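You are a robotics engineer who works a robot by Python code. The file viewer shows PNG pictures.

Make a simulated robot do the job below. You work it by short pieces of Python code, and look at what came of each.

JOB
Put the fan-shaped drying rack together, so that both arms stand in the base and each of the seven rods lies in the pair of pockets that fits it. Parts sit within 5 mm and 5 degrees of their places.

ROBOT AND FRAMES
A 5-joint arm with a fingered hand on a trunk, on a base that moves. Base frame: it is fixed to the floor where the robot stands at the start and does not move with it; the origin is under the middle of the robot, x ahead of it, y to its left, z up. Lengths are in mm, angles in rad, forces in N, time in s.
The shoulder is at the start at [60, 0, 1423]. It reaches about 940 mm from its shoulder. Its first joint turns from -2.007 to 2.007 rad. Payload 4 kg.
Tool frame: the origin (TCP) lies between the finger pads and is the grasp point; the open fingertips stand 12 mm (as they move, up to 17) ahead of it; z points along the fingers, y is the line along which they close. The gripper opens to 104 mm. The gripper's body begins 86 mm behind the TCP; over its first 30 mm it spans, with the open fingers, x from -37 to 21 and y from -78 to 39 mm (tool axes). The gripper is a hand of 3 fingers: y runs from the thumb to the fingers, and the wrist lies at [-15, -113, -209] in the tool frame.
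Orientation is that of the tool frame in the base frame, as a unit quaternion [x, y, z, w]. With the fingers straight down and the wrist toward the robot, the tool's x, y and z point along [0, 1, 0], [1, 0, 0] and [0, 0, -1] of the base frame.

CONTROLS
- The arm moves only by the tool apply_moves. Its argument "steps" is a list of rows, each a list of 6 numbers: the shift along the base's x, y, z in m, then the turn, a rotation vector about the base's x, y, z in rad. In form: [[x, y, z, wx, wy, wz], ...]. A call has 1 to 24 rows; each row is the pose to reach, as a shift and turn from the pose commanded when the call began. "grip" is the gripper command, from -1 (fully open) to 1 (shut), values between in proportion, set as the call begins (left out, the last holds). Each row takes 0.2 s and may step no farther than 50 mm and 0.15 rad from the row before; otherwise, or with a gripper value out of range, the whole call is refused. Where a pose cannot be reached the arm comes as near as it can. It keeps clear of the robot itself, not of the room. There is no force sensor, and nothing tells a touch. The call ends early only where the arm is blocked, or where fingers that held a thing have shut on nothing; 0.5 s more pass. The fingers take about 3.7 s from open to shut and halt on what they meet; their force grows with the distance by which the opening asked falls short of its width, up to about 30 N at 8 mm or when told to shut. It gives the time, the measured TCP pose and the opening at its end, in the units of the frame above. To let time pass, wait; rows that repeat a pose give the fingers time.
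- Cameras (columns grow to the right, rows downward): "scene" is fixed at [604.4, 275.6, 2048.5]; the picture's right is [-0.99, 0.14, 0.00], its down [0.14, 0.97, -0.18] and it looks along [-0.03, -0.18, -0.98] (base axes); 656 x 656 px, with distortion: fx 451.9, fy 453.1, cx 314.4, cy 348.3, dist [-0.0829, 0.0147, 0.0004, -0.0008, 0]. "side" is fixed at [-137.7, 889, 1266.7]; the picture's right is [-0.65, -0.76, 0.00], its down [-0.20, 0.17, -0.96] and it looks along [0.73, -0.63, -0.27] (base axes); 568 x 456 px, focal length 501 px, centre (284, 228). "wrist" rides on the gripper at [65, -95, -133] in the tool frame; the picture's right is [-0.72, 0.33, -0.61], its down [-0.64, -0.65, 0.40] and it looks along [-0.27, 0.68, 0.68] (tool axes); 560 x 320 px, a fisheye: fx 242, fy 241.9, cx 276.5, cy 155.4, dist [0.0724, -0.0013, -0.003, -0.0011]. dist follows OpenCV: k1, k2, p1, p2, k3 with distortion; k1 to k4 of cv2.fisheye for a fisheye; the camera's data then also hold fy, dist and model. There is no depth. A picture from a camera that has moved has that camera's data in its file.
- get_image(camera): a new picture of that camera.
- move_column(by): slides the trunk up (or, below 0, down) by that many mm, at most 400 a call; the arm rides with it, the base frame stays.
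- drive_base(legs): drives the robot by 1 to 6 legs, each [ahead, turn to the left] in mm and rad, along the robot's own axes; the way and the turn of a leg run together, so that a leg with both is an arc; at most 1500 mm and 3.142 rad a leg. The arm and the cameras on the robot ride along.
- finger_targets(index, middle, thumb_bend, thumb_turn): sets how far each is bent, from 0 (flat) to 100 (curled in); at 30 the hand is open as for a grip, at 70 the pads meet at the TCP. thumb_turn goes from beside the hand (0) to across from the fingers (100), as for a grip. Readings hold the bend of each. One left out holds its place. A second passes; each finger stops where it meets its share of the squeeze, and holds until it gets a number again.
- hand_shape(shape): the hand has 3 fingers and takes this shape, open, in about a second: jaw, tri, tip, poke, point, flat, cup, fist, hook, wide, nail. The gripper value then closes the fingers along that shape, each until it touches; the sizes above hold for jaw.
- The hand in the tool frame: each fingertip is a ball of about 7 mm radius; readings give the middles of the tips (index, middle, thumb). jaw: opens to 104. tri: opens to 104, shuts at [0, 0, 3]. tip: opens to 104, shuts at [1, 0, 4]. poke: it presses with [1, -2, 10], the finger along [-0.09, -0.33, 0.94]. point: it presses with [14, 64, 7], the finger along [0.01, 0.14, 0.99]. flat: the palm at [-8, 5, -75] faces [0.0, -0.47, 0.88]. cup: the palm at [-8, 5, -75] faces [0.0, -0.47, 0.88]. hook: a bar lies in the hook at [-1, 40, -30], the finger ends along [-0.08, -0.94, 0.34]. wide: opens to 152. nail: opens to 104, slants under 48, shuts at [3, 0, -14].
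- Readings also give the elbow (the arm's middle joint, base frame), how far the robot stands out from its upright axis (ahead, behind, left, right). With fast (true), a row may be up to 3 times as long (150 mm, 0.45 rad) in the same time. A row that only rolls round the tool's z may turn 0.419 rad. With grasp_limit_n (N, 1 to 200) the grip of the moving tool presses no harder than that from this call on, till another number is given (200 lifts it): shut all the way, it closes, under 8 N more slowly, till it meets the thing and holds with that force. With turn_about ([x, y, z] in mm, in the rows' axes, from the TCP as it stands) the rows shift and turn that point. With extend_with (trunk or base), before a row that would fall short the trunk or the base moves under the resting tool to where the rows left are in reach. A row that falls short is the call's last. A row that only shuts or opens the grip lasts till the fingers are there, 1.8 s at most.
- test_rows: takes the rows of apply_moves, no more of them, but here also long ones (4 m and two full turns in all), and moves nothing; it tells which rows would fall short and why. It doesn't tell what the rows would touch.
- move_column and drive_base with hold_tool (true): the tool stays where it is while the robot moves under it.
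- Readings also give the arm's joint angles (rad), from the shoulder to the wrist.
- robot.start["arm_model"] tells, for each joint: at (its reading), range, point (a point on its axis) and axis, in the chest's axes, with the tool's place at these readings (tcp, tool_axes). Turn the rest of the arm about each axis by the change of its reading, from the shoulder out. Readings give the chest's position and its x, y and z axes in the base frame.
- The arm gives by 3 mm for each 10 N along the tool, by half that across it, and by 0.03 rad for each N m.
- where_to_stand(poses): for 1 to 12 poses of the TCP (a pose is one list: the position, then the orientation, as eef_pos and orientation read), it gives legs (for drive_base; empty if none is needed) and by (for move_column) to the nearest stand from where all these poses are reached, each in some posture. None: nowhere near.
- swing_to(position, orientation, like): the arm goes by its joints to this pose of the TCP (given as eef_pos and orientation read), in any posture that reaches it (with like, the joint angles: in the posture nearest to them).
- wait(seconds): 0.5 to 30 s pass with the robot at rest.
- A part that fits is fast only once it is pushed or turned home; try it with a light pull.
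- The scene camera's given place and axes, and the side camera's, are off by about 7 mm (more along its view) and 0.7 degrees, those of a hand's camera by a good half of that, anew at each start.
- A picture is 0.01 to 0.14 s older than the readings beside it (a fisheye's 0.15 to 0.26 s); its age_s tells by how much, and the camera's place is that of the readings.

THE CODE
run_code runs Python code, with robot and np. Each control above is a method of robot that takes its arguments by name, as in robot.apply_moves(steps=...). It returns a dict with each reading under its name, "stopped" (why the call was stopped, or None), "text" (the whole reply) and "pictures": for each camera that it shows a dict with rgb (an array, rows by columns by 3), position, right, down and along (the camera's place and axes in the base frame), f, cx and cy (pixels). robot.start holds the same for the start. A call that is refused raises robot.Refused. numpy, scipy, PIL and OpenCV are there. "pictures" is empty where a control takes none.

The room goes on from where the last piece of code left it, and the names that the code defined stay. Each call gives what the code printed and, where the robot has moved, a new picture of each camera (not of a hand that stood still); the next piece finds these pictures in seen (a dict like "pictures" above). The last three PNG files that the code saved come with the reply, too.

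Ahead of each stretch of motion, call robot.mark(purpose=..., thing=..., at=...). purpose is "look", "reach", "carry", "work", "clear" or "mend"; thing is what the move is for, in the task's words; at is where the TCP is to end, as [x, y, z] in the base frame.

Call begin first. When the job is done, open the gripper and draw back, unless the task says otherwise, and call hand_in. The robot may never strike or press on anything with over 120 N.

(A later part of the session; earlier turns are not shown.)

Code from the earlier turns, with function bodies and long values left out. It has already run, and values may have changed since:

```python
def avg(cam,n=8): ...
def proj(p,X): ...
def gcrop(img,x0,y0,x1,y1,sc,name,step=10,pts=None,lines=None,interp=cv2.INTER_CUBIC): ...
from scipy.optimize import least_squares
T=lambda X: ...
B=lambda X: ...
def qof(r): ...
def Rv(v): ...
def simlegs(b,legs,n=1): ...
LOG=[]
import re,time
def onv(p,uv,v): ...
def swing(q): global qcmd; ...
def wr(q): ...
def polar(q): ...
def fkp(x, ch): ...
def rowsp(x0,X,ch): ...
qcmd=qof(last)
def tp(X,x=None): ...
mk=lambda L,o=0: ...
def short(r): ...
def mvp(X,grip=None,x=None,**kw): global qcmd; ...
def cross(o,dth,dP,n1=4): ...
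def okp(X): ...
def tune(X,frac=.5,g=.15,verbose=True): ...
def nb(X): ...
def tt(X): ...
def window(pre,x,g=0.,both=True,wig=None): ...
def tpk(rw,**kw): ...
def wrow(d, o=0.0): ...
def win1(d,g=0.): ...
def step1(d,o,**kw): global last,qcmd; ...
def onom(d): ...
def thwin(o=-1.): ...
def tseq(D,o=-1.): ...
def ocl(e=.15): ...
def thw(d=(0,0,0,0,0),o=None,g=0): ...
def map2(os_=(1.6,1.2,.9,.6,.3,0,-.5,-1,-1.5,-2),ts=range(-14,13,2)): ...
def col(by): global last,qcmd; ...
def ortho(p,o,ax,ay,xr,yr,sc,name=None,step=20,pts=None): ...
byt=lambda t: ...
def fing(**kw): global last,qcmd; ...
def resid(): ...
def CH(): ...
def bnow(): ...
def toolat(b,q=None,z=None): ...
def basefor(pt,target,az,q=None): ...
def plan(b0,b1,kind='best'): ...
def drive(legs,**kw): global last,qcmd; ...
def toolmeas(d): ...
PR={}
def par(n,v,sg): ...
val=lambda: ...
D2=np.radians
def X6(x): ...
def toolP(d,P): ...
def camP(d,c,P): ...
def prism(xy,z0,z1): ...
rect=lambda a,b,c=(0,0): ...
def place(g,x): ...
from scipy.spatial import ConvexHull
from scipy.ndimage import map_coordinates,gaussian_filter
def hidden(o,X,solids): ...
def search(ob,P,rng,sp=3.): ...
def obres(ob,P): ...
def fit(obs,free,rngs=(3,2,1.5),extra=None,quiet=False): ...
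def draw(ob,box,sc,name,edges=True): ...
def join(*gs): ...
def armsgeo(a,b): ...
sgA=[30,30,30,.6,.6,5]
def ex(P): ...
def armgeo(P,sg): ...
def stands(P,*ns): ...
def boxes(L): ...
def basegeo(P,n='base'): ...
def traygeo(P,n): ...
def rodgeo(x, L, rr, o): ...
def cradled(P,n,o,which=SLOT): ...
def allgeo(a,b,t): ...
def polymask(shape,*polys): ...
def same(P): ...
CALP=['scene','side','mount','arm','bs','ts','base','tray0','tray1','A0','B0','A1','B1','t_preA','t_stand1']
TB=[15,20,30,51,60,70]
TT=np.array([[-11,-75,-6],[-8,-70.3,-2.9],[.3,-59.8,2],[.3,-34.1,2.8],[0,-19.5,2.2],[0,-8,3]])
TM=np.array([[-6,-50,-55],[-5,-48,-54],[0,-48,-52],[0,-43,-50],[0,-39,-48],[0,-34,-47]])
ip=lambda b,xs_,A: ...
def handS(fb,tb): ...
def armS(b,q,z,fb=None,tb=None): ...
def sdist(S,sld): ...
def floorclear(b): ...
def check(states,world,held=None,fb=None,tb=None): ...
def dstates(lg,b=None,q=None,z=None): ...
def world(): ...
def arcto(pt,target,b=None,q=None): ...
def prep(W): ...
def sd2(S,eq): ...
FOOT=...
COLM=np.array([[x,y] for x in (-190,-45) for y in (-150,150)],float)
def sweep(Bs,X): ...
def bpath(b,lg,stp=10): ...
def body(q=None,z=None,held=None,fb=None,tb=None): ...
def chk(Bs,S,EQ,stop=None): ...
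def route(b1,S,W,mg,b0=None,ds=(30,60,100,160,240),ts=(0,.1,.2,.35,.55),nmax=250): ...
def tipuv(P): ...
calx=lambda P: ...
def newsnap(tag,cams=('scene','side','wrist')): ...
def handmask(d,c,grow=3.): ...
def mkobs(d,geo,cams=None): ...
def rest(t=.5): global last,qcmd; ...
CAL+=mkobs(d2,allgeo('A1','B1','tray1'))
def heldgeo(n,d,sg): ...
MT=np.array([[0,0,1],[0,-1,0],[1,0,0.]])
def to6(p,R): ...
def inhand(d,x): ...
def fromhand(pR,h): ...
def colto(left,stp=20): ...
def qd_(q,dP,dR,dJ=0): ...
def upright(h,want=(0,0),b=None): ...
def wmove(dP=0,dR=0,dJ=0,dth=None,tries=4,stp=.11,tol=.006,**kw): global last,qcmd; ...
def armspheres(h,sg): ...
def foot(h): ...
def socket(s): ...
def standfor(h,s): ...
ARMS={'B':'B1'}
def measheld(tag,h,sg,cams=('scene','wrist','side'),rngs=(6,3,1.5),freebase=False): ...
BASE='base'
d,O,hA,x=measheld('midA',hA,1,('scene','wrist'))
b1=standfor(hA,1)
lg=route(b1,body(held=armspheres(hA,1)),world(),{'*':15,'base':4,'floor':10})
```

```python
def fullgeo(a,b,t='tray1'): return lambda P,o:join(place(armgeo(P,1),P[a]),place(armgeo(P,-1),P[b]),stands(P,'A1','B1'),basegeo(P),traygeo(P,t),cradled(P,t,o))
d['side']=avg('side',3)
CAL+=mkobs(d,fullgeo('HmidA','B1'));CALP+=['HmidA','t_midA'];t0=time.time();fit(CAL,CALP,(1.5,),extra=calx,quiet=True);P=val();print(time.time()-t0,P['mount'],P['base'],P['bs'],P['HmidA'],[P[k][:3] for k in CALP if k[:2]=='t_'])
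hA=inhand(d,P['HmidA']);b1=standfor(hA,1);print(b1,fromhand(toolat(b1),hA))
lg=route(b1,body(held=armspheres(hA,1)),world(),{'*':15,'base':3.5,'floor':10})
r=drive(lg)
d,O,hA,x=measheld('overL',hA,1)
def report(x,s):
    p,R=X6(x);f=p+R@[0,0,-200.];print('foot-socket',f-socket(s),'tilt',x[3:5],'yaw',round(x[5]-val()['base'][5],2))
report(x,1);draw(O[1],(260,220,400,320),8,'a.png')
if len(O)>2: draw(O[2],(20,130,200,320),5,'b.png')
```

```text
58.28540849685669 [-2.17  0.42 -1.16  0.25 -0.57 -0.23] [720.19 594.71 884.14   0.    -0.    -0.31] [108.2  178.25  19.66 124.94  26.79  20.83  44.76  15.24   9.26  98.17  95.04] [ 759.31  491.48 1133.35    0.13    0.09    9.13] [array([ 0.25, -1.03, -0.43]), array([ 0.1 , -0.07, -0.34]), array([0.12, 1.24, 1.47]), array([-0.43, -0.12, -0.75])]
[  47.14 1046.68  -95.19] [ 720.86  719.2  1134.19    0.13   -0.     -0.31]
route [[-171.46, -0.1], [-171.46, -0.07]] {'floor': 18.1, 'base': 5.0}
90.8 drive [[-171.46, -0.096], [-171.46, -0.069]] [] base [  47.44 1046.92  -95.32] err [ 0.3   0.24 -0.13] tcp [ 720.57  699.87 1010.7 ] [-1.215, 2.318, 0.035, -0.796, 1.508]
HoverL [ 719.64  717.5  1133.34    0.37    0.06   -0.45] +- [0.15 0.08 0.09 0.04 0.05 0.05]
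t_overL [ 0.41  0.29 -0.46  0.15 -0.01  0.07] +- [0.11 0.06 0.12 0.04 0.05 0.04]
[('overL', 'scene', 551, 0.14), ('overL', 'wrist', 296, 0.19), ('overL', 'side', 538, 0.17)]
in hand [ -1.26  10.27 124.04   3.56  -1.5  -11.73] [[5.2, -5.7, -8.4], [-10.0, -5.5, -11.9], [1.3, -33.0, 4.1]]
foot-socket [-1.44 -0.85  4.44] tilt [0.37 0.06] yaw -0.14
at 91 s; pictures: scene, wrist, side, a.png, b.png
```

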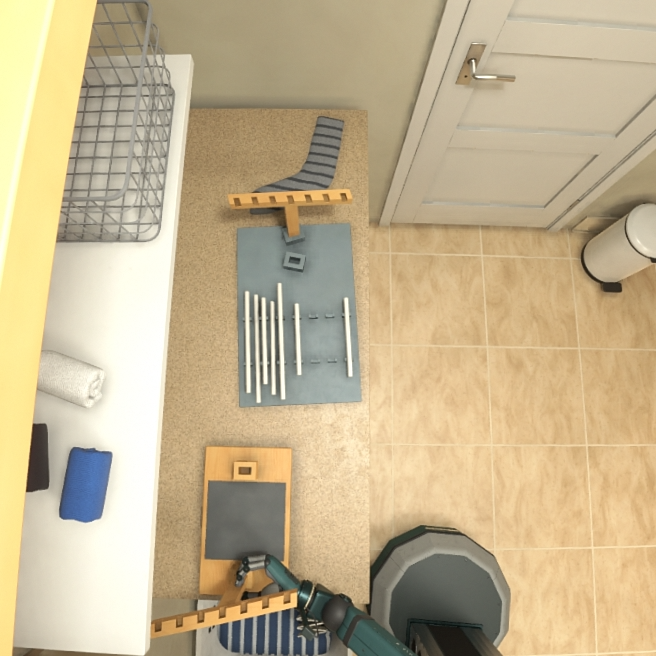

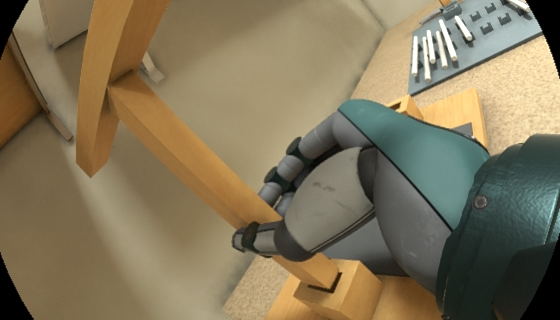

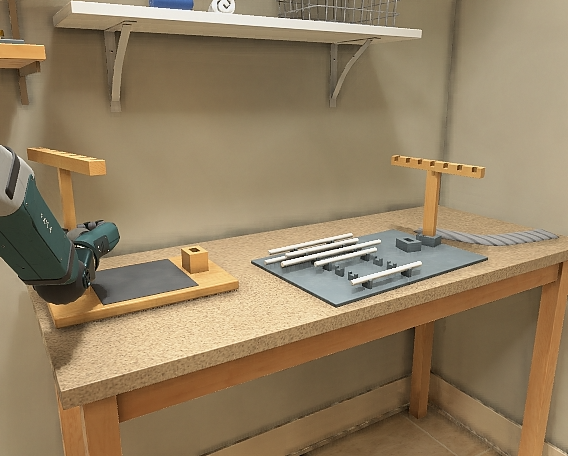

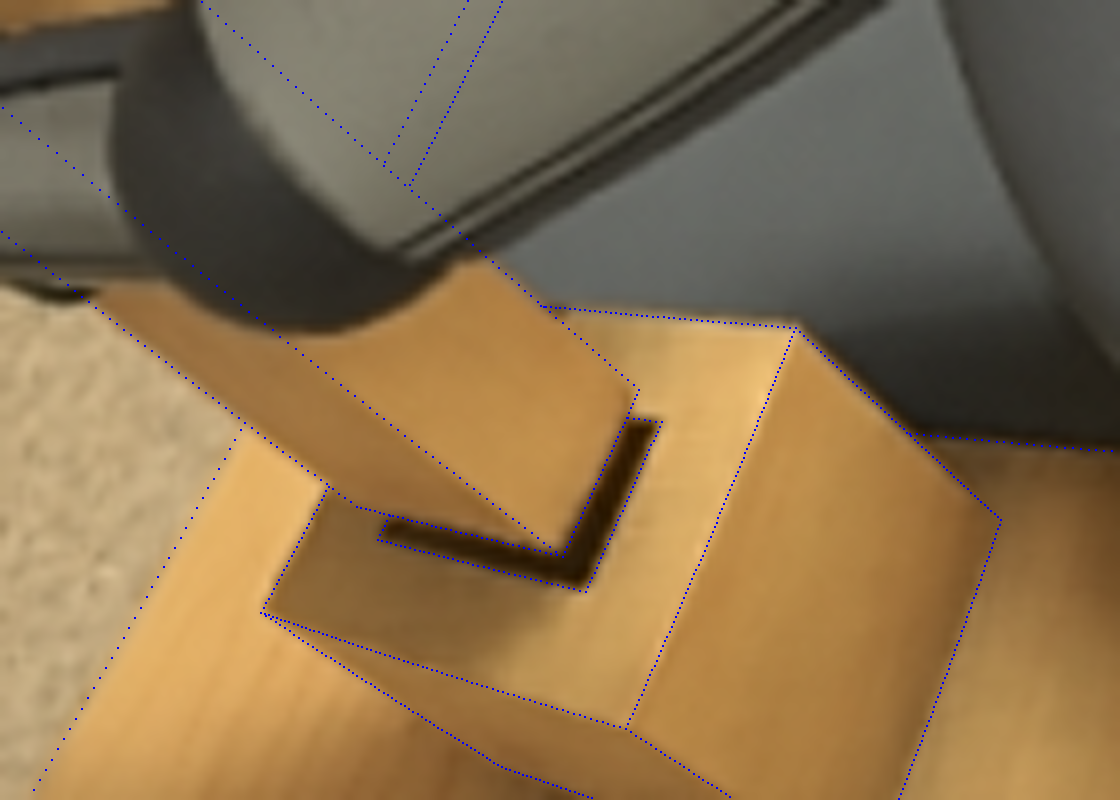

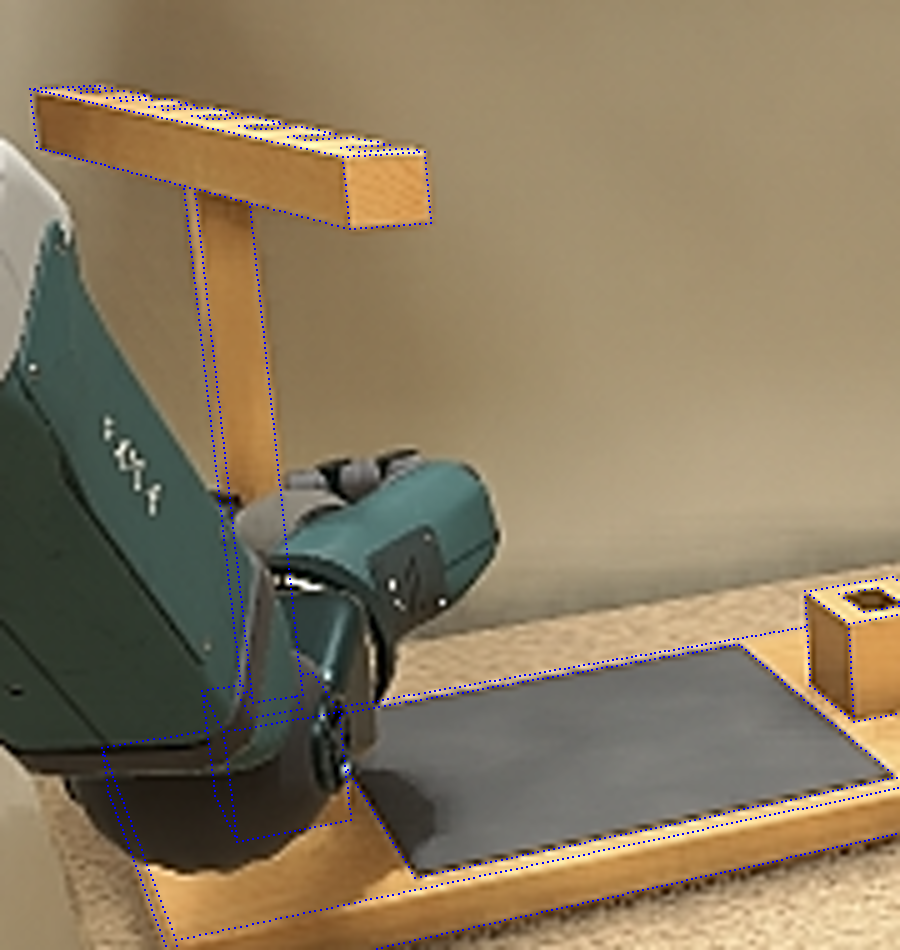

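```python
class Rec(dict):
    def __init__(s,*a): super().__init__(*a);s.k=set()
    def __getitem__(s,k): s.k.add(k);return dict.__getitem__(s,k)
    def get(s,k,d=None): s.k.add(k);return dict.get(s,k,d)
par('bias',np.zeros(3),.5);CI={'scene':0,'side':1,'wrist':2}
_search=search
def search(ob,P,rng):
    try: _search(ob,P,rng)
    except (ValueError,IndexError,RuntimeError): ob['m']=(np.zeros(0,int),np.zeros(0),np.zeros((0,2)),np.zeros((0,2)),np.zeros(0))
    I,S,m,N,w=ob['m'];g=ob['img'].mean(2)
    a,b=[map_coordinates(g,(m+s*1.5*N).T[::-1],order=1,mode='nearest') for s in (1,-1)];ob['pol']=(a-b)/(a+b+1)
def obres(ob,P):
    cam=camP(ob['d'],ob['cam'],P);E,_=ob['geo'](P,T(cam['position']));I,S,m,N,w=ob['m'];bs=P['bias'][CI[ob['cam']]]
    if not len(I): return np.zeros(0)
    return (((proj(cam,B(E[I,0]+(E[I,1]-E[I,0])*S[:,None]))-m)*N).sum(1)-bs*ob['pol'])*w
def fit(obs,free,rngs=(3,2,1.5),extra=None,quiet=False,it=4):
    sz=np.cumsum([0]+[len(PR[n][0]) for n in free]);own=[n for n in free for _ in PR[n][0]];base=val()
    def unp(x):
        P=dict(base);P.update({n:x[sz[i]:sz[i+1]] for i,n in enumerate(free)});return P
    pri=np.concatenate([PR[n][1] for n in free]);sg=np.concatenate([PR[n][2] for n in free]);x=np.concatenate([PR[n][0] for n in free])
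    for rng in rngs:
        for ob in obs: search(ob,unp(x),rng)
        c=rng/4
        for k in range(2):
            rs=[];Js=[];rob=[]
            for fn,isob in [((lambda P,ob=ob:obres(ob,P)),True) for ob in obs]+([(extra,False)] if extra else []):
                P=Rec(unp(x));r=np.array(fn(P));J=np.zeros((len(r),len(x)))
                for j in range(len(x)):
                    if own[j] in P.k: y=x.copy();y[j]+=1e-3;J[:,j]=(fn(unp(y))-r)/1e-3
                rs.append(r);Js.append(J);rob.append(np.full(len(r),isob))
            r,J,rob=np.concatenate(rs),np.vstack(Js),np.concatenate(rob);dx=np.zeros(len(x))
            for i in range(8):
                e=r+J@dx;w=np.where(rob,1/(1+(e/c)**2)/.45**2,1.);Hh=J.T@(J*w[:,None])+np.diag(sg**-2.)
                dx=-np.linalg.solve(Hh,J.T@(w*r)+(x-pri)/sg**2)
            x=x+dx
    for i,n in enumerate(free): PR[n][0]=x[sz[i]:sz[i+1]].copy()
    sd=np.sqrt(np.diag(np.linalg.inv(Hh)))
    if not quiet:
        for i,n in enumerate(free): print(n,PR[n][0],'+-',sd[sz[i]:sz[i+1]])
        print([(ob['d']['tag'],ob['cam'],len(ob['m'][0]),round(float(np.median(abs(obres(ob,val())))),2)) for ob in obs if len(ob['m'][0])])
PR['arm'][1][:]=[138,13,13,24,15,9,6.5,13,2.5,200,.25];PR['arm'][2][:]=[.1,.2,.2,.1,.05,.05,.2,.3,1,1,.0005]
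dL=d;CAL+=mkobs(d,fullgeo('HoverL','B1'));CALP+=['HoverL','t_overL','bias']
def inhandP(d,n,P): p,R=toolP(d,P);a,Ra=X6(P[n]);return to6(MT@R.T@(a-p),MT@R.T@Ra)
calx2=lambda P:np.r_[calx(P),(inhandP(dL,'HoverL',P)-inhandP(byt('midA'),'HmidA',P))/.1]
t0=time.time();fit(CAL,CALP,(1.5,1.5),extra=calx2);P=val();print(time.time()-t0);report(P['HoverL'],1);hA=inhand(d,P['HoverL']);print(hA)
```

```text
scene [ 2.29  1.92  0.42  0.23  0.06 -0.45] +- [1.13 0.95 0.73 0.04 0.05 0.05]
side [-2.92 -0.59  2.3   0.01 -0.01 -0.44] +- [1.18 1.05 0.73 0.02 0.03 0.06]
mount [-2.22  0.57 -0.82  0.26 -0.64 -0.29] +- [0.45 0.52 0.72 0.06 0.06 0.05]
arm [138.06  12.95  13.05  23.66  15.     9.01   6.67  13.21   3.14 197.89   0.25] +- [0.07 0.08 0.07 0.05 0.04 0.03 0.05 0.08 0.14 0.32 0.  ]
bs [107.98 177.89  19.94 124.73  26.76  20.76  44.68  15.52   9.5   98.21  95.04] +- [0.1  0.13 0.15 0.09 0.07 0.05 0.11 0.09 0.07 0.1  0.09]
ts [160.66 169.97 332.06   6.25  43.93  23.09   4.91] +- [0.13 2.92 2.95 0.16 0.03 0.1  0.04]
base [720.26 594.45 884.16   0.01  -0.    -0.33] +- [0.89 0.58 0.54 0.02 0.03 0.05]
tray0 [581.64 142.16 867.1    0.02  -0.01  -0.28] +- [0.78 2.97 0.53 0.03 0.03 0.07]
tray1 [598.86 135.76 867.1   -0.02   0.     3.35] +- [0.8  2.97 0.52 0.02 0.02 0.05]
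A0 [ 581.26  -74.25 1067.84    0.     -0.01  -14.28] +- [0.79 0.63 0.51 0.17 0.08 0.1 ]
B0 [ 580.94 -154.22 1067.9    -0.1    -0.08   13.8 ] +- [0.82 0.66 0.51 0.17 0.09 0.11]
A1 [ 612.76  -80.01 1067.73    0.12    0.06  -10.63] +- [0.8  0.63 0.51 0.08 0.06 0.07]
B1 [ 617.12 -159.67 1067.98    0.02    0.04   17.44] +- [0.81 0.64 0.5  0.08 0.05 0.07]
t_preA [ 0.1  -1.07 -0.31 -0.05 -0.08 -0.04] +- [0.47 0.43 0.38 0.06 0.05 0.05]
t_stand1 [ 0.12 -0.14 -0.32  0.03  0.02 -0.01] +- [0.63 0.65 0.62 0.07 0.07 0.07]
t_atA [ 0.08  1.01  1.5  -0.03  0.03  0.01] +- [0.45 0.4  0.37 0.06 0.05 0.06]
HmidA [ 759.58  491.86 1133.24    0.06    0.29    9.05] +- [0.86 0.58 0.56 0.06 0.08 0.08]
t_midA [-0.61  0.13 -0.63 -0.05  0.12 -0.03] +- [0.43 0.42 0.4  0.05 0.06 0.05]
HoverL [ 720.18  717.44 1133.43    0.21    0.11   -0.47] +- [0.94 0.59 0.53 0.05 0.05 0.07]
t_overL [ 0.31  0.06 -0.29  0.05 -0.03  0.04] +- [0.52 0.44 0.39 0.05 0.05 0.05]
bias [ 0.32 -0.31  0.82] +- [0.04 0.05 0.07]
[('start', 'scene', 976, 0.13), ('start', 'side', 972, 0.14), ('preA', 'scene', 965, 0.12), ('preA', 'wrist', 440, 0.12), ('stand1', 'wrist', 200, 0.13), ('atA', 'scene', 947, 0.12), ('atA', 'wrist', 254, 0.1), ('atA', 'side', 358, 0.14), ('midA', 'scene', 854, 0.11), ('midA', 'wrist', 445, 0.15), ('midA', 'side', 516, 0.13), ('overL', 'scene', 912, 0.12), ('overL', 'wrist', 442, 0.15), ('overL', 'side', 905, 0.14)]
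7.137930870056152
foot-socket [-1.18 -1.    4.57] tilt [0.21 0.11] yaw -0.14
[ -0.6   10.1  123.99   3.51  -1.42 -11.72]
at 91 s; pictures: none, as the robot has not moved
```

```python
LP=lambda:val()['arm'][9]
def foot(h): a,Ra=X6(h);return MT@(a+Ra@[0,0,-LP()])
def socket(s): P=val();p,R=X6(P[BASE]);return p+R@[0,s*P['bs'][3],P['bs'][6]]
def report(x,s):
    p,R=X6(x);f=p+R@[0,0,-LP()]-socket(s);print('foot-socket',f,'tilt',x[3:5],'yaw',round(x[5]-val()[BASE][5],2));return f
def nudge(du,dv,pt=(0,0,0)):
    p,R=toolat(bnow());return drive(arcto(pt,(p+R@np.array(pt,float))[:2]+[du,dv]))
robot.mark(purpose='carry',thing='first arm',at=B([721,701,958]).tolist())
f=report(P['HoverL'],1);nudge(-f[0],-f[1],foot(hA));col(-4)
d,O,hA,x=measheld('overL2',hA,1,rngs=(3,1.5));f=report(x,1);gcrop(d['wrist']['rgb'],290,250,370,315,12,'a.png')
```

```text
foot-socket [-1.18 -1.01  6.68] tilt [0.21 0.11] yaw -0.14
91.5 drive [[1.744, 0.004]] [] base [  47.43 1047.02  -95.1 ] err [ 0.14  1.84 -0.01] tcp [ 721.76  701.89 1011.4 ] [-1.215, 2.318, 0.035, -0.796, 1.508]
92.2 col -4 ok [] [-1.215, 2.318, 0.033, -0.794, 1.508] z 1007.6 -3.8 4.0
HoverL2 [ 721.24  718.89 1129.82   -0.01    0.08   -0.31] +- [0.14 0.08 0.09 0.04 0.04 0.05]
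t_overL2 [ 0.31  0.39 -0.42 -0.07  0.01  0.01] +- [0.1  0.06 0.11 0.04 0.05 0.04]
[('overL2', 'scene', 558, 0.14), ('overL2', 'wrist', 299, 0.16), ('overL2', 'side', 539, 0.15)]
in hand [ -0.91  10.41 123.75   3.38  -1.52 -11.78] [[5.2, -5.7, -8.4], [-10.0, -5.5, -11.9], [1.3, -33.0, 4.1]]
foot-socket [-0.02 -0.3   3.07] tilt [-0.01  0.08] yaw 0.02
at 92 s; pictures: scene, wrist, side, a.png
```

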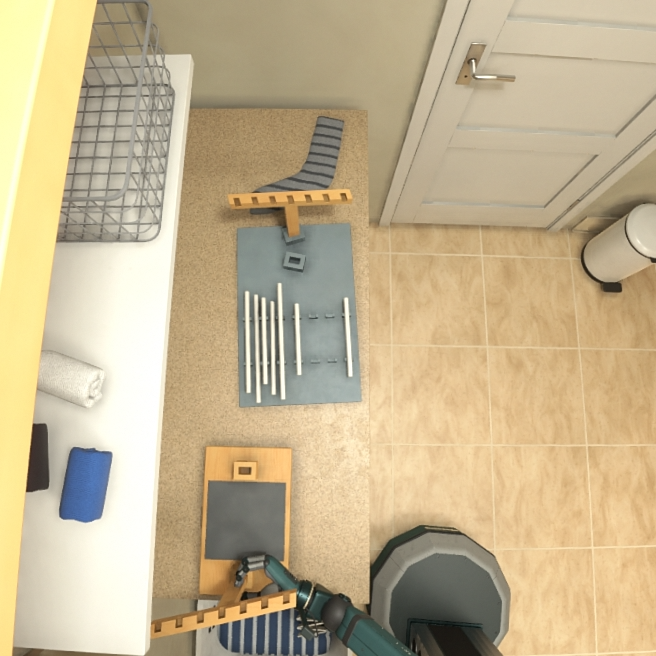

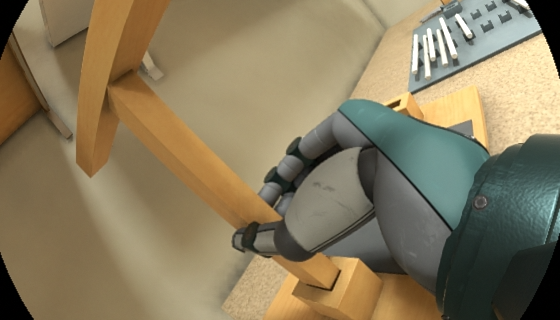

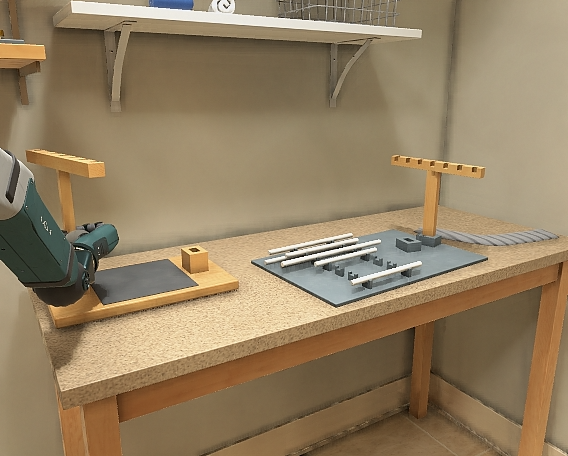

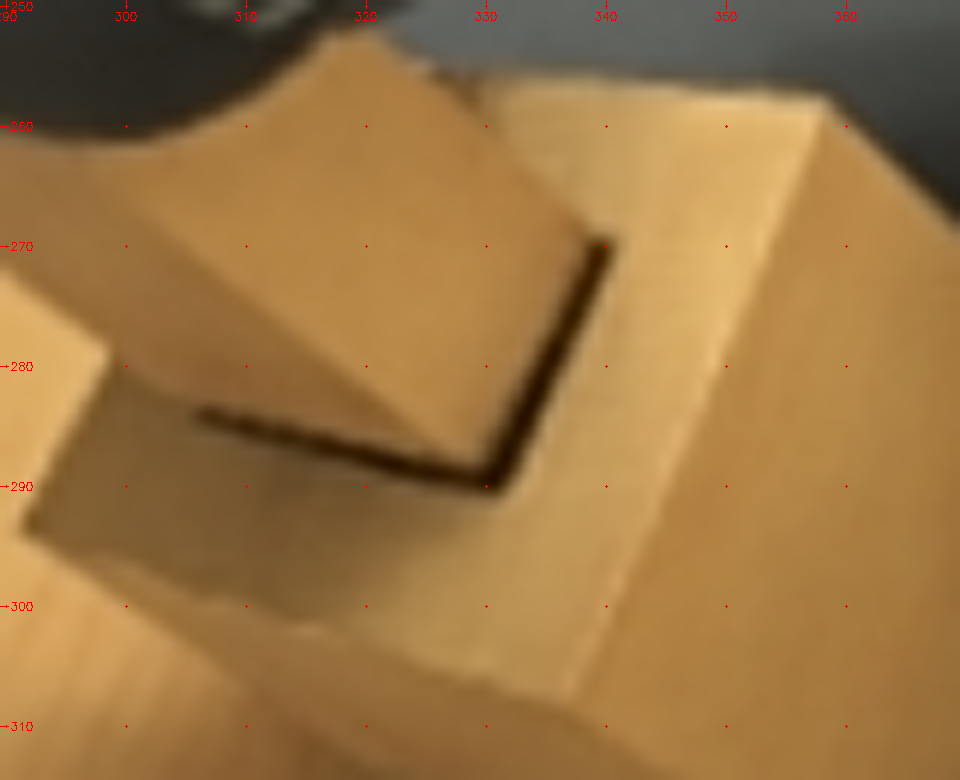

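```python
col(-6)
d,O,hA,x=measheld('inL1',hA,1,rngs=(3,1.5));f=report(x,1);gcrop(d['wrist']['rgb'],290,250,370,315,8,'a.png')
```

```text
92.9 col -6 ok [] [-1.215, 2.316, 0.035, -0.796, 1.508] z 1001.7 -5.9 10.0
HinL1 [ 720.47  718.53 1123.85    0.09   -0.41   -0.2 ] +- [0.16 0.08 0.09 0.05 0.05 0.05]
t_inL1 [-0.31 -0.   -0.92 -0.09  0.19 -0.05] +- [0.1  0.06 0.11 0.04 0.06 0.04]
[('inL1', 'scene', 548, 0.13), ('inL1', 'wrist', 292, 0.16), ('inL1', 'side', 531, 0.16)]
in hand [ -1.86  10.29 124.13   3.39  -2.15 -11.61] [[5.2, -5.7, -8.4], [-10.0, -5.5, -11.9], [1.3, -33.0, 4.1]]
foot-socket [ 0.9  -0.33 -2.89] tilt [ 0.09 -0.41] yaw 0.13
at 93 s; pictures: scene, wrist, side, a.png
```

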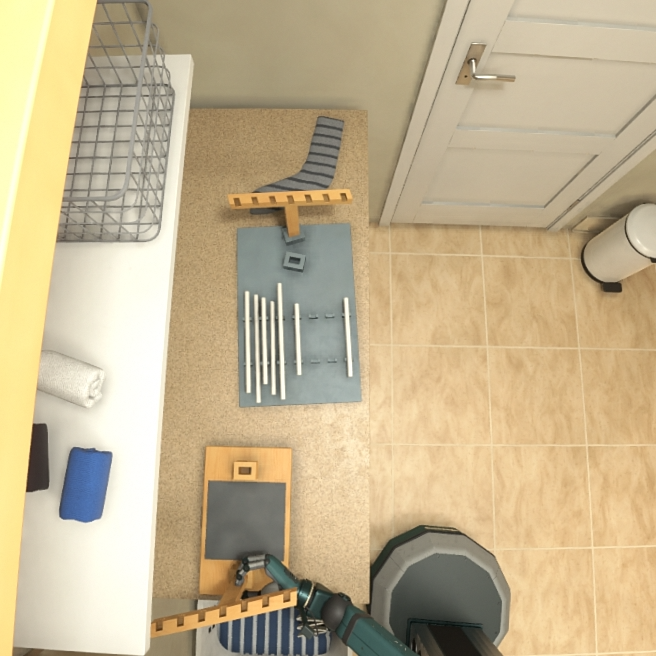

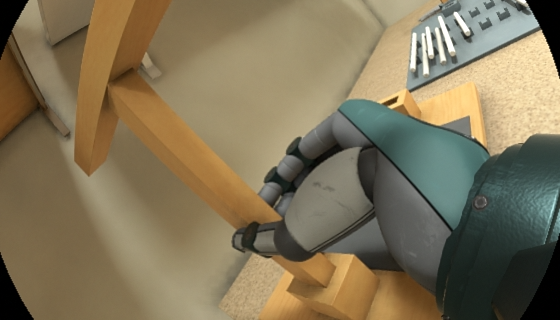

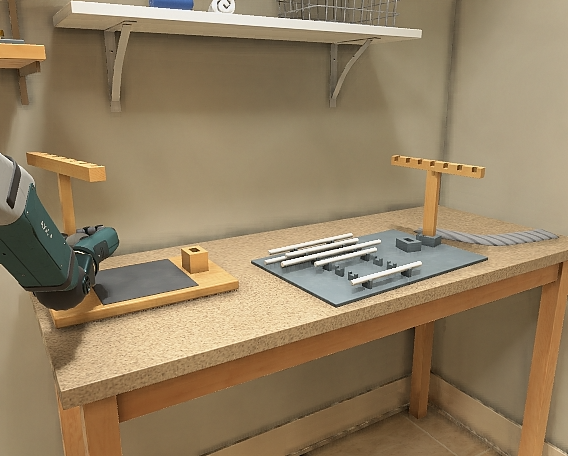

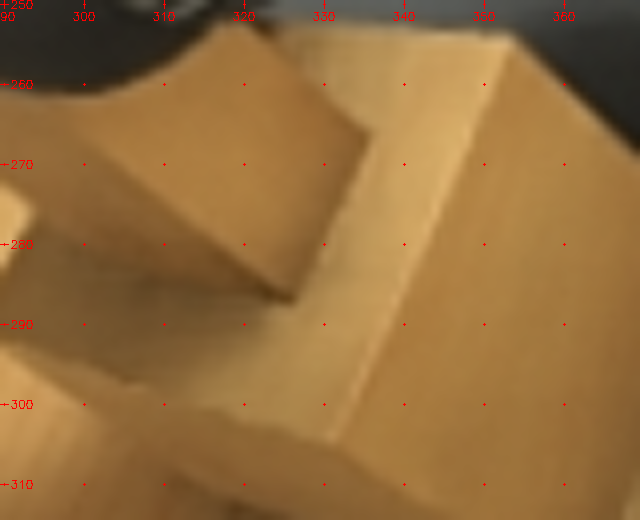

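```python
robot.mark(purpose='work',thing='first arm',at=B([721,701,958]).tolist())
def measheld(tag,h,sg,cams=('scene','wrist','side'),rngs=(6,3,1.5),freebase=False):
    d=newsnap(tag,cams);n='H'+tag;par(n,fromhand(toolP(d,val()),h),[30,30,30,3,3,5]);arms=dict(ARMS)
    geo=lambda P,o:join(place(armgeo(P,sg),P[n]),basegeo(P,BASE),*[place(armgeo(P,1 if k=='A' else -1),P[m]) for k,m in arms.items()])
    O=mkobs(d,geo);O=[o for o in O if o['cam']!='side' or o['mask'].mean()<.8]
    fit(O,[n,'t_'+tag]+([BASE] if freebase else []),rngs,quiet=True);h2=inhand(d,val()[n])
    print('in hand',h2,'pose',val()[n],last['fingertips'],[round(float(np.median(abs(obres(o,val())))),2) for o in O if len(o['m'][0])]);return d,O,h2,val()[n]
z0=hA[2]
for i,by in enumerate((-16,-16)):
    col(by);d,O,hA,x=measheld('inL2%d'%i,hA,1,rngs=(5,3,1.5));f=report(x,1)
    if hA[2]-z0>1.2: break
```

```text
93.8 col -16 ok [] [-1.215, 2.318, 0.033, -0.794, 1.508] z 985.6 -16.1 26.0
in hand [ -1.31  10.28 123.99   3.41  -1.86 -11.68] pose [ 720.5   718.79 1107.98    0.1    -0.28   -0.18] [[5.2, -5.7, -8.4], [-10.0, -5.5, -11.9], [1.3, -33.0, 4.1]] [0.14, 0.2, 0.14]
foot-socket [  0.51  -0.03 -18.77] tilt [ 0.1  -0.28] yaw 0.15
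94.7 col -16 ok [] [-1.215, 2.318, 0.035, -0.798, 1.508] z 970.0 -15.6 42.0
in hand [ -2.62  10.72 123.7    3.08  -2.42 -11.87] pose [ 717.77  719.   1092.17   -0.09   -1.08   -0.33] [[5.2, -5.7, -8.4], [-10.0, -5.5, -11.9], [1.3, -33.0, 4.1]] [0.15, 0.24, 0.14]
foot-socket [  0.55  -0.46 -34.54] tilt [-0.09 -1.08] yaw -0.01
at 95 s; pictures: scene, wrist, side
```

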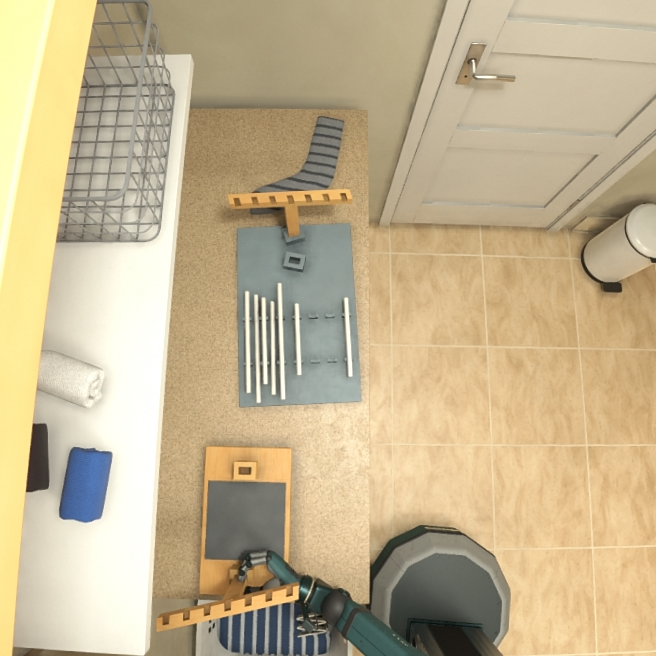

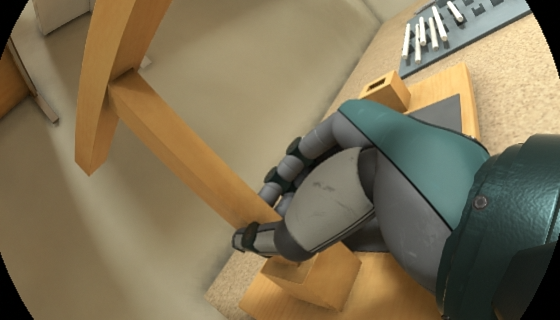

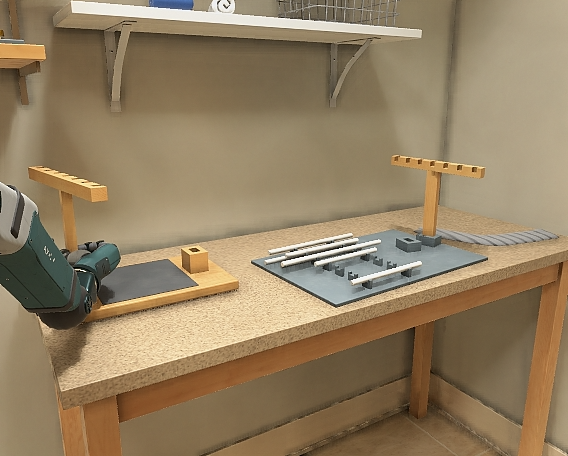

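```python
for i in range(3):
    zp=x[2];col(-5);d,O,hA,x=measheld('inL3%d'%i,hA,1,rngs=(5,3,1.5));f=report(x,1)
    if zp-x[2]<3.5: break
```

```text
95.4 col -5 ok [] [-1.215, 2.318, 0.035, -0.794, 1.508] z 964.3 -5.7 47.0
in hand [ -2.66  10.55 123.58   3.46  -2.2  -11.7 ] pose [ 719.55  718.21 1086.84    0.22   -0.61   -0.27] [[5.2, -5.7, -8.4], [-10.0, -5.5, -11.9], [1.3, -33.0, 4.1]] [0.14, 0.15, 0.13]
foot-socket [  0.7   -0.18 -39.89] tilt [ 0.22 -0.61] yaw 0.06
96.1 col -5 ok [] [-1.215, 2.318, 0.031, -0.794, 1.508] z 961.7 -2.6 52.0
in hand [ -1.73  10.02 124.03   3.55  -2.   -11.64] pose [ 719.73  718.07 1083.86    0.32   -0.59   -0.16] [[5.2, -5.7, -8.4], [-10.0, -5.5, -11.9], [1.3, -33.0, 4.1]] [0.13, 0.16, 0.13]
foot-socket [  0.81   0.01 -42.87] tilt [ 0.32 -0.59] yaw 0.17
at 96 s; pictures: scene, wrist, side
```

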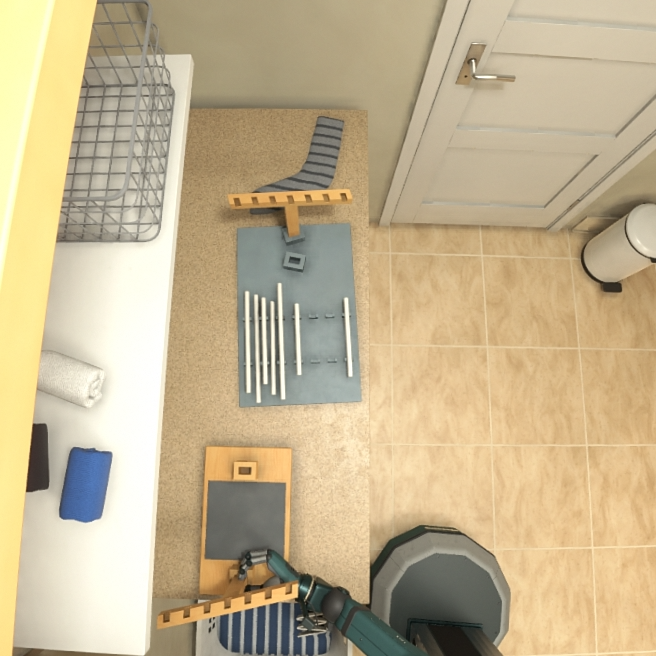

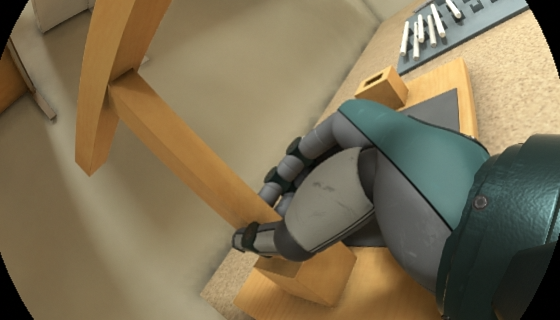

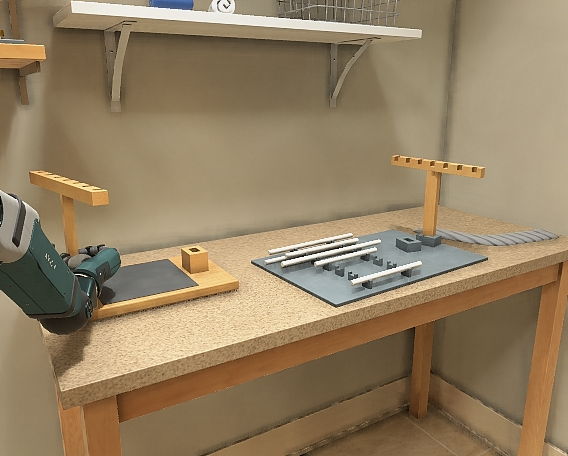

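```python
col(-3);d,O,hA,x=measheld('pressL',hA,1,rngs=(5,3,1.5));f=report(x,1)
col(8);d,O,hA,x=measheld('pullL',hA,1,rngs=(5,3,1.5));f=report(x,1)
```

```text
96.8 col -3 ok [] [-1.215, 2.313, 0.037, -0.796, 1.51] z 960.7 -1.0 55.0
in hand [ -0.05  10.01 125.39   3.64  -1.34 -11.47] pose [ 721.67  718.14 1083.8     0.34   -0.04   -0.02] [[5.1, -7.1, -8.9], [-9.4, -7.7, -13.2], [2.3, -32.8, 4.6]] [0.12, 0.12, 0.13]
foot-socket [  0.84   0.14 -42.95] tilt [ 0.34 -0.04] yaw 0.31
97.7 col 8 ok [] [-1.215, 2.314, 0.04, -0.798, 1.506] z 963.4 2.7 47.0
in hand [ -1.91  11.37 125.11   2.91  -2.26 -11.75] pose [ 719.05  719.74 1086.87   -0.26   -0.81   -0.22] [[5.1, -7.1, -8.9], [-9.4, -6.3, -13.1], [2.3, -32.8, 4.6]] [0.14, 0.18, 0.13]
foot-socket [  0.87  -0.34 -39.86] tilt [-0.26 -0.81] yaw 0.11
at 98 s; pictures: scene, wrist, side
```

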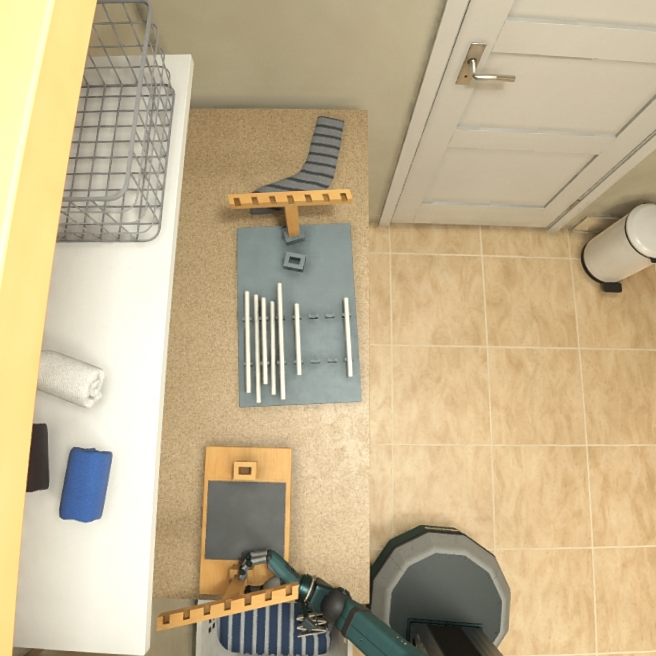

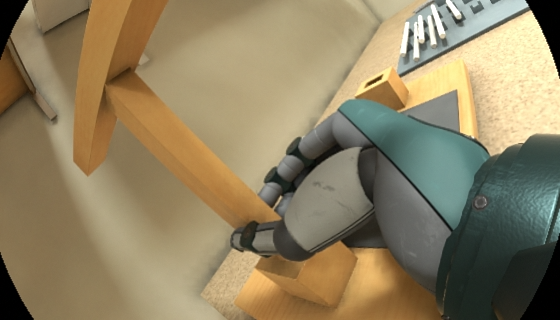

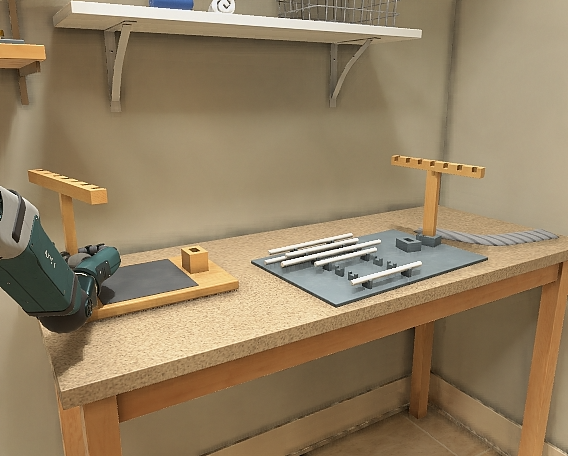

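```python
col(-4)
robot.mark(purpose='clear',thing='first arm',at=B([640,600,960]).tolist())
fing(index=62,middle=62,thumb_bend=28)
par('AL',[721,718.5,1083.8,0,0,-.2],sgA);ARMS={'A':'AL','B':'B1'}
xB=val()['B1'];GP=np.array([0,-17,0.]);bB=basefor(GP,xB[:2],xB[5]-25.5,np.r_[qcmd[:4],1.574]);print(bnow(),bB)
S=body();W=world();EQ=prep(W);best=[]
for t1 in (-.05,-.1,-.15,-.2,-.3,-.4):
  for d1_ in (-40,0,30,80,150):
    for t3 in (.1,.2,.3,.45):
      for d3 in (0,60,120,200):
        a=simlegs(bnow(),[[d1_,t1]])[-1];e=simlegs(bB,[[-d3,-t3]])[-1];lg=[[d1_,t1]]+plan(a,e,'arcs')+[[d3,t3]];best.append((sum(np.hypot(d,500*t) for d,t in lg),lg))
best.sort(key=lambda c:c[0])
for c,lg in best:
    o=chk(bpath(bnow(),lg),S,EQ,{'*':11,'base':5,'floor':15})
    if o is not None: print(c,np.round(lg,2).tolist(),o);break
else: print('none',chk(bnow()[None],S,EQ),chk(bB[None],S,EQ))
```

```text
98.3 col -4 ok [] [-1.215, 2.316, 0.035, -0.796, 1.508] z 960.2 -3.2 51.0
99.6 fing {'index': 62, 'middle': 62, 'thumb_bend': 28} None [62.0, 62.0, 33.0, 100.0] [[5.2, 18.0, 4.1], [-11.4, 17.4, 4.0], [-4.7, -61.0, 0.9]] 64.4
[  46.79 1046.05  -95.12] [-121.33  -47.62  -77.68]
none {'floor': 18.5, 'table': 32.1, 'base': 15.0, 'A': 14.4} {'table': 32.1, 'tray': 30.6, 'B': 13.9, 'stands': 48.3}
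at 100 s; pictures: scene, wrist, side
```

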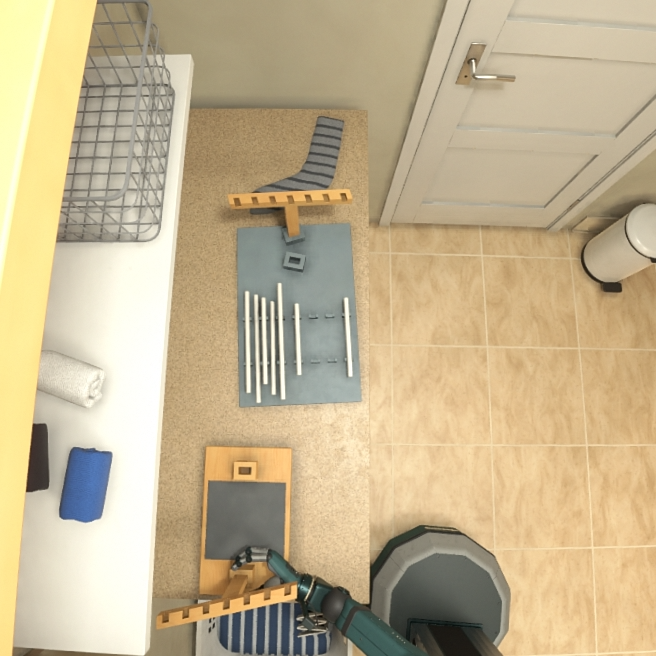

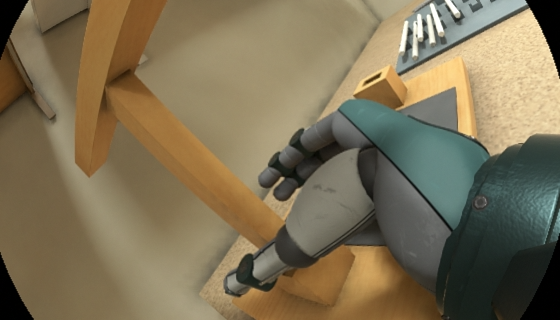

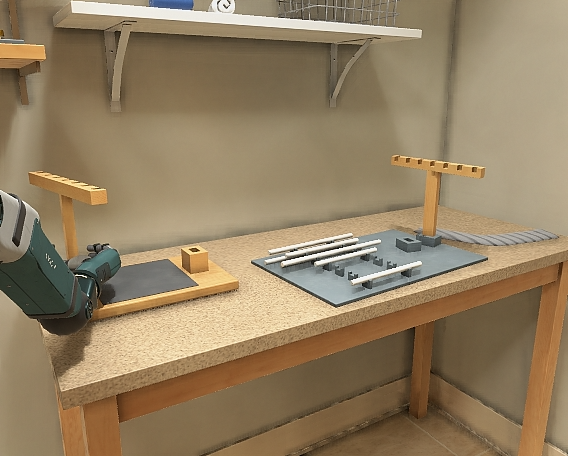

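```python
G0=np.array([260,-420,820.]);GS=4.;GN=(180,340,160)
def grid(W,mg):
    G=np.full(GN,120,np.float32)
    for n,L in W.items():
        for a in L:
            eq=np.unique(ConvexHull(a).equations.round(5),axis=0);lo=np.clip(((a.min(0)-100-G0)/GS).astype(int),0,GN);hi=np.clip(((a.max(0)+100-G0)/GS).astype(int)+1,0,GN)
            if (hi<=lo).any(): continue
            X=(np.stack(np.meshgrid(*[np.arange(l,h) for l,h in zip(lo,hi)],indexing='ij'),-1)*GS+G0).astype(np.float32)
            D=X@eq[:,:3].T.astype(np.float32)+eq[:,3].astype(np.float32);m=D.max(-1)
            if len(eq)<=6: m=np.where(m>0,np.linalg.norm(np.maximum(D,0),axis=-1)*.98,m)
            sl=tuple(slice(l,h) for l,h in zip(lo,hi));G[sl]=np.minimum(G[sl],m-mg.get(n,mg['*']))
    return G
def clr(Bs,S,G,fm):
    X=sweep(Bs,S);c=(map_coordinates(G,((X[:,:3]-G0)/GS).T,order=1,mode='nearest')-X[:,3]).reshape(len(Bs),-1).min(1)
    F=sweep(Bs,FOOT)
    for lo,hi in (([426,718],[480,772]),([398,930],[1000,1310]),([-1500,-900],[900,-570]),([-900,-700],[-350,-200])): c=np.minimum(c,np.linalg.norm(F-np.clip(F,lo,hi),axis=1).reshape(len(Bs),-1).min(1)-fm)
    return np.minimum(c,385-sweep(Bs,COLM)[:,0].reshape(len(Bs),-1).max(1))
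def bp(b,lg,ns=None):
    lg=np.array(lg,float).reshape(-1,2)
    if ns is None: ns=np.maximum(1,np.ceil((abs(lg[:,0])+740*abs(lg[:,1]))/10)).astype(int)
    d=np.repeat(lg[:,0]/ns,ns);t=np.repeat(lg[:,1]/ns,ns);h=D2(b[2])+np.r_[0,np.cumsum(t)];c=d*np.sinc(t/2/np.pi);m=h[:-1]+t/2
    return np.c_[b[0]+np.r_[0,np.cumsum(c*np.cos(m))],b[1]+np.r_[0,np.cumsum(c*np.sin(m))],np.degrees(h)]
def steer(a,b):  # two arcs with equal chords
    d=np.array(b[:2])-a[:2];L=np.hypot(*d);dh=D2(b[2]-a[2]);al=(np.arctan2(d[1],d[0])-D2(a[2])+np.pi)%(2*np.pi)-np.pi;sg=1
    if abs(al-dh/2)>np.pi/2: sg=-1;al=(al+2*np.pi)%(2*np.pi)-np.pi
    t1=2*al-dh/2;t2=dh-t1;c=sg*L/2/np.cos(dh/4);return [[c/np.sinc(t1/2/np.pi),t1],[c/np.sinc(t2/2/np.pi),t2]]
lcost=lambda lg:sum(np.hypot(d,500*t)+30 for d,t in lg)
def polish(b0,b1,lg,S,G,fm,wh=10):
    x=(np.array(lg)*[1,500]).ravel();ns=np.maximum(6,np.ceil(1.2*np.hypot(x[::2],1.5*x[1::2])/14)).astype(int)
    def f(x):
        Bs=bp(b0,x.reshape(-1,2)/[1,500],ns);return np.r_[(np.hypot(x[::2],x[1::2])**2+100)**.25,(Bs[-1]-b1)*[30,30,30*wh],3*np.maximum(0,1.5-clr(Bs,S,G,fm))]
    return (least_squares(f,x,diff_step=None,x_scale=50,max_nfev=40).x.reshape(-1,2)/[1,500]).tolist()
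def route2(b1,S,W,mg,b0=None,T_=25,seed=0):
    b0=bnow() if b0 is None else np.array(b0,float);b1=np.array(b1,float);G=grid(W,mg);fm=mg.get('floor',15);rng=np.random.default_rng(seed)
    e=clr(np.array([b0,b1]),S,G,fm)
    if e.min()<0: print('ends too tight',e,chk(b0[None],S,prep(W)),chk(b1[None],S,prep(W)));return None
    def ok(a,lg,end=None):
        if max(abs(t) for d,t in lg)>1.3: return False
        Bs=bp(a,lg);return clr(Bs,S,G,fm).min()>=0 and (end is None or abs((Bs[-1]-end)*[1,1,12]).max()<.4)
    sols=[];t0=time.time()
    if ok(b0,steer(b0,b1)): sols.append(steer(b0,b1))
    Tr=[[(b0,[])],[(b1,[])]];k=0
    while time.time()-t0<T_ and len(sols)<(1 if k==0 else 25):
        k+=1;A,Bt=Tr[k%2],Tr[1-k%2];a,la=A[int(len(A)*rng.random()**2)]
        if len(la)>2: continue
        sc_=rng.choice([60,150,350]);l=[rng.normal()*sc_,rng.normal()*sc_/700]
        if not ok(a,[l]): continue
        n=(bp(a,[l],[1])[-1],la+[l]);A.append(n)
        c=[(lcost(steer(n[0],m[0]))+lcost(m[1]),i) for i,m in enumerate(Bt[:150])];c.sort()
        for _,i in c[:3]:
            f,g=(n,Bt[i]) if k%2==0 else (Bt[i],n);mid=steer(f[0],g[0])
            if ok(f[0],mid): sols.append(f[1]+mid+[[-d,-t] for d,t in g[1][::-1]]);break
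    if not sols: print('no route');return None
    sols.sort(key=lcost);out=[]
    for lg in sols[:3]:
        if len(lg)>2 or lcost(lg)>1.5*np.hypot(np.linalg.norm(b1[:2]-b0[:2]),9*(b1[2]-b0[2]))+100:
            p=polish(b0,b1,lg if len(lg)>2 else [[d/2,t/2] for d,t in lg for _ in (0,1)],S,G,fm)
            if ok(b0,p,b1): lg=p
            while len(lg)>2:
                for i in sorted(range(len(lg)-1),key=lambda i:abs(lg[i][0]*lg[i+1][1]-lg[i][1]*lg[i+1][0]))[:2]:
                    p=polish(b0,b1,lg[:i]+[list(np.add(lg[i],lg[i+1]))]+lg[i+2:],S,G,fm)
                    if ok(b0,p,b1) and lcost(p)<lcost(lg): lg=p;break
                else: break
        out.append(lg)
    lg=min(out+sols[:1],key=lcost);print('route',round(lcost(lg)),np.round(lg,2).tolist(),chk(bp(b0,lg),S,prep(W)),round(time.time()-t0));return lg
_world=world
def world():
    W=_world();W['shelf']=[prism([[760,-240],[1050,-240],[1050,725],[760,725]],1395,1430),prism([[780,690],[1050,690],[1050,1500],[780,1500]],1270,1335)];return W
d=newsnap('relA');O=mkobs(d,lambda P,o:join(place(armgeo(P,1),P['AL']),basegeo(P)));fit(O,['AL','t_relA'],(4,2,1.5))
bB=basefor(GP,xB[:2],xB[5]-25.5,np.r_[qcmd[:4],1.574]);bpre=bB+[0,0,-3]
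lg=route2(bpre,body(),world(),{'*':20,'A':11,'base':9,'rods':8,'floor':15,'B':14})
```

```text
AL [ 721.46  719.38 1083.94   -0.     -0.02   -0.32] +- [0.16 0.09 0.09 0.07 0.05 0.05]
t_relA [-0.07 -0.81 -0.34  0.08 -0.05 -0.  ] +- [0.11 0.09 0.11 0.03 0.06 0.04]
[('relA', 'scene', 401, 0.13), ('relA', 'wrist', 281, 0.17), ('relA', 'side', 329, 0.13)]
ends too tight [  3.49 -16.35] {'floor': 18.5, 'table': 32.1, 'base': 15.0, 'A': 15.2} {'table': 32.1, 'tray': 33.6, 'B': -2.4, 'stands': 53.4}
at 100 s; pictures: none, as the robot has not moved
```

```python
bpre=bp(bB,[[-110,-.16]])[-1]
lg=route2(bpre,body(),world(),{'*':20,'A':9,'base':9,'rods':8,'floor':15,'B':18})
```

```text
no route
at 100 s; pictures: none, as the robot has not moved
```

```python
S=body();W=world();EQ=prep(W);mg={'*':20,'A':9,'base':9,'rods':8,'floor':15,'B':18};G=grid(W,mg)
for l in ([0,-.1],[0,-.3],[-40,-.1],[-60,-.3],[50,-.3]): print(l,chk(bp(bnow(),[l]),S,EQ))
print(bpre)
for l in ([-100,-.16],[-200,-.25],[-200,-.15],[-100,0]): print(l,chk(bp(bpre,[l]),S,EQ),bp(bpre,[l])[-1],toolat(bp(bpre,[l])[-1])[0])
t0=time.time();clr(bp(bnow(),[[1000,0]]),S,G,15);print(time.time()-t0,len(S))
```

```text
[0, -0.1] {'floor': 14.1, 'table': 32.1, 'base': 15.0, 'A': -1.9}
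[0, -0.3] {'floor': 13.0, 'table': 32.1, 'base': 15.0, 'A': -2.0}
[-40, -0.1] {'floor': 8.6, 'table': 32.1, 'base': 15.0, 'A': 7.4}
[-60, -0.3] {'floor': 1.3, 'table': 32.1, 'base': 15.0, 'A': 1.4}
[50, -0.3] {'floor': 16.4, 'table': 32.1, 'base': 15.0, 'A': -3.7}
[-136.12   61.26  -86.84]
[-100, -0.16] {'table': 33.3, 'tray': 42.8, 'B': 19.3, 'stands': 48.5} [-133.63  161.12  -96.01] [ 535.64 -193.42  958.75]
[-200, -0.25] {'table': 33.3, 'tray': 42.8, 'B': 19.3, 'stands': 48.5} [-122.19  260.25 -101.17] [ 512.52 -153.01  958.75]
[-200, -0.15] {'table': 33.3, 'tray': 42.8, 'rods': 56.2, 'B': 15.8, 'stands': 48.2} [-132.14  261.03  -95.44] [540.65 -86.8  958.75]
[-100, 0] {'table': 33.3, 'tray': 42.7, 'rods': 50.8, 'B': 3.5, 'stands': 46.9} [-141.63  161.11  -86.84] [575.59 -82.28 958.75]
0.0032439231872558594 73
at 100 s; pictures: none, as the robot has not moved
```

```python
fing(thumb_bend=8)
TB=[last['bend'][2]]+TB[1:];TT[0]=last['fingertips'][2];TT[2]=[-6,-60.5,1];TM[0]=[-6,-56,-58]
lg=route2(bpre,body(),world(),{'*':20,'A':7,'base':7,'rods':8,'floor':11,'B':18})
```

```text
100.4 fing {'thumb_bend': 8} None [62.0, 62.0, 0.0, 100.0] [[5.4, 17.2, 4.2], [-11.4, 17.4, 4.0], [-6.2, -73.8, -6.8]] 77.8
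route 1147 [[92.44, -0.1], [523.36, -0.1], [389.84, 0.35]] {'floor': 18.5, 'table': 32.1, 'tray': 30.6, 'base': 10.8, 'rods': 13.1, 'A': 7.9, 'B': 17.8, 'stands': 48.5} 2
at 100 s; pictures: scene, wrist, side
```

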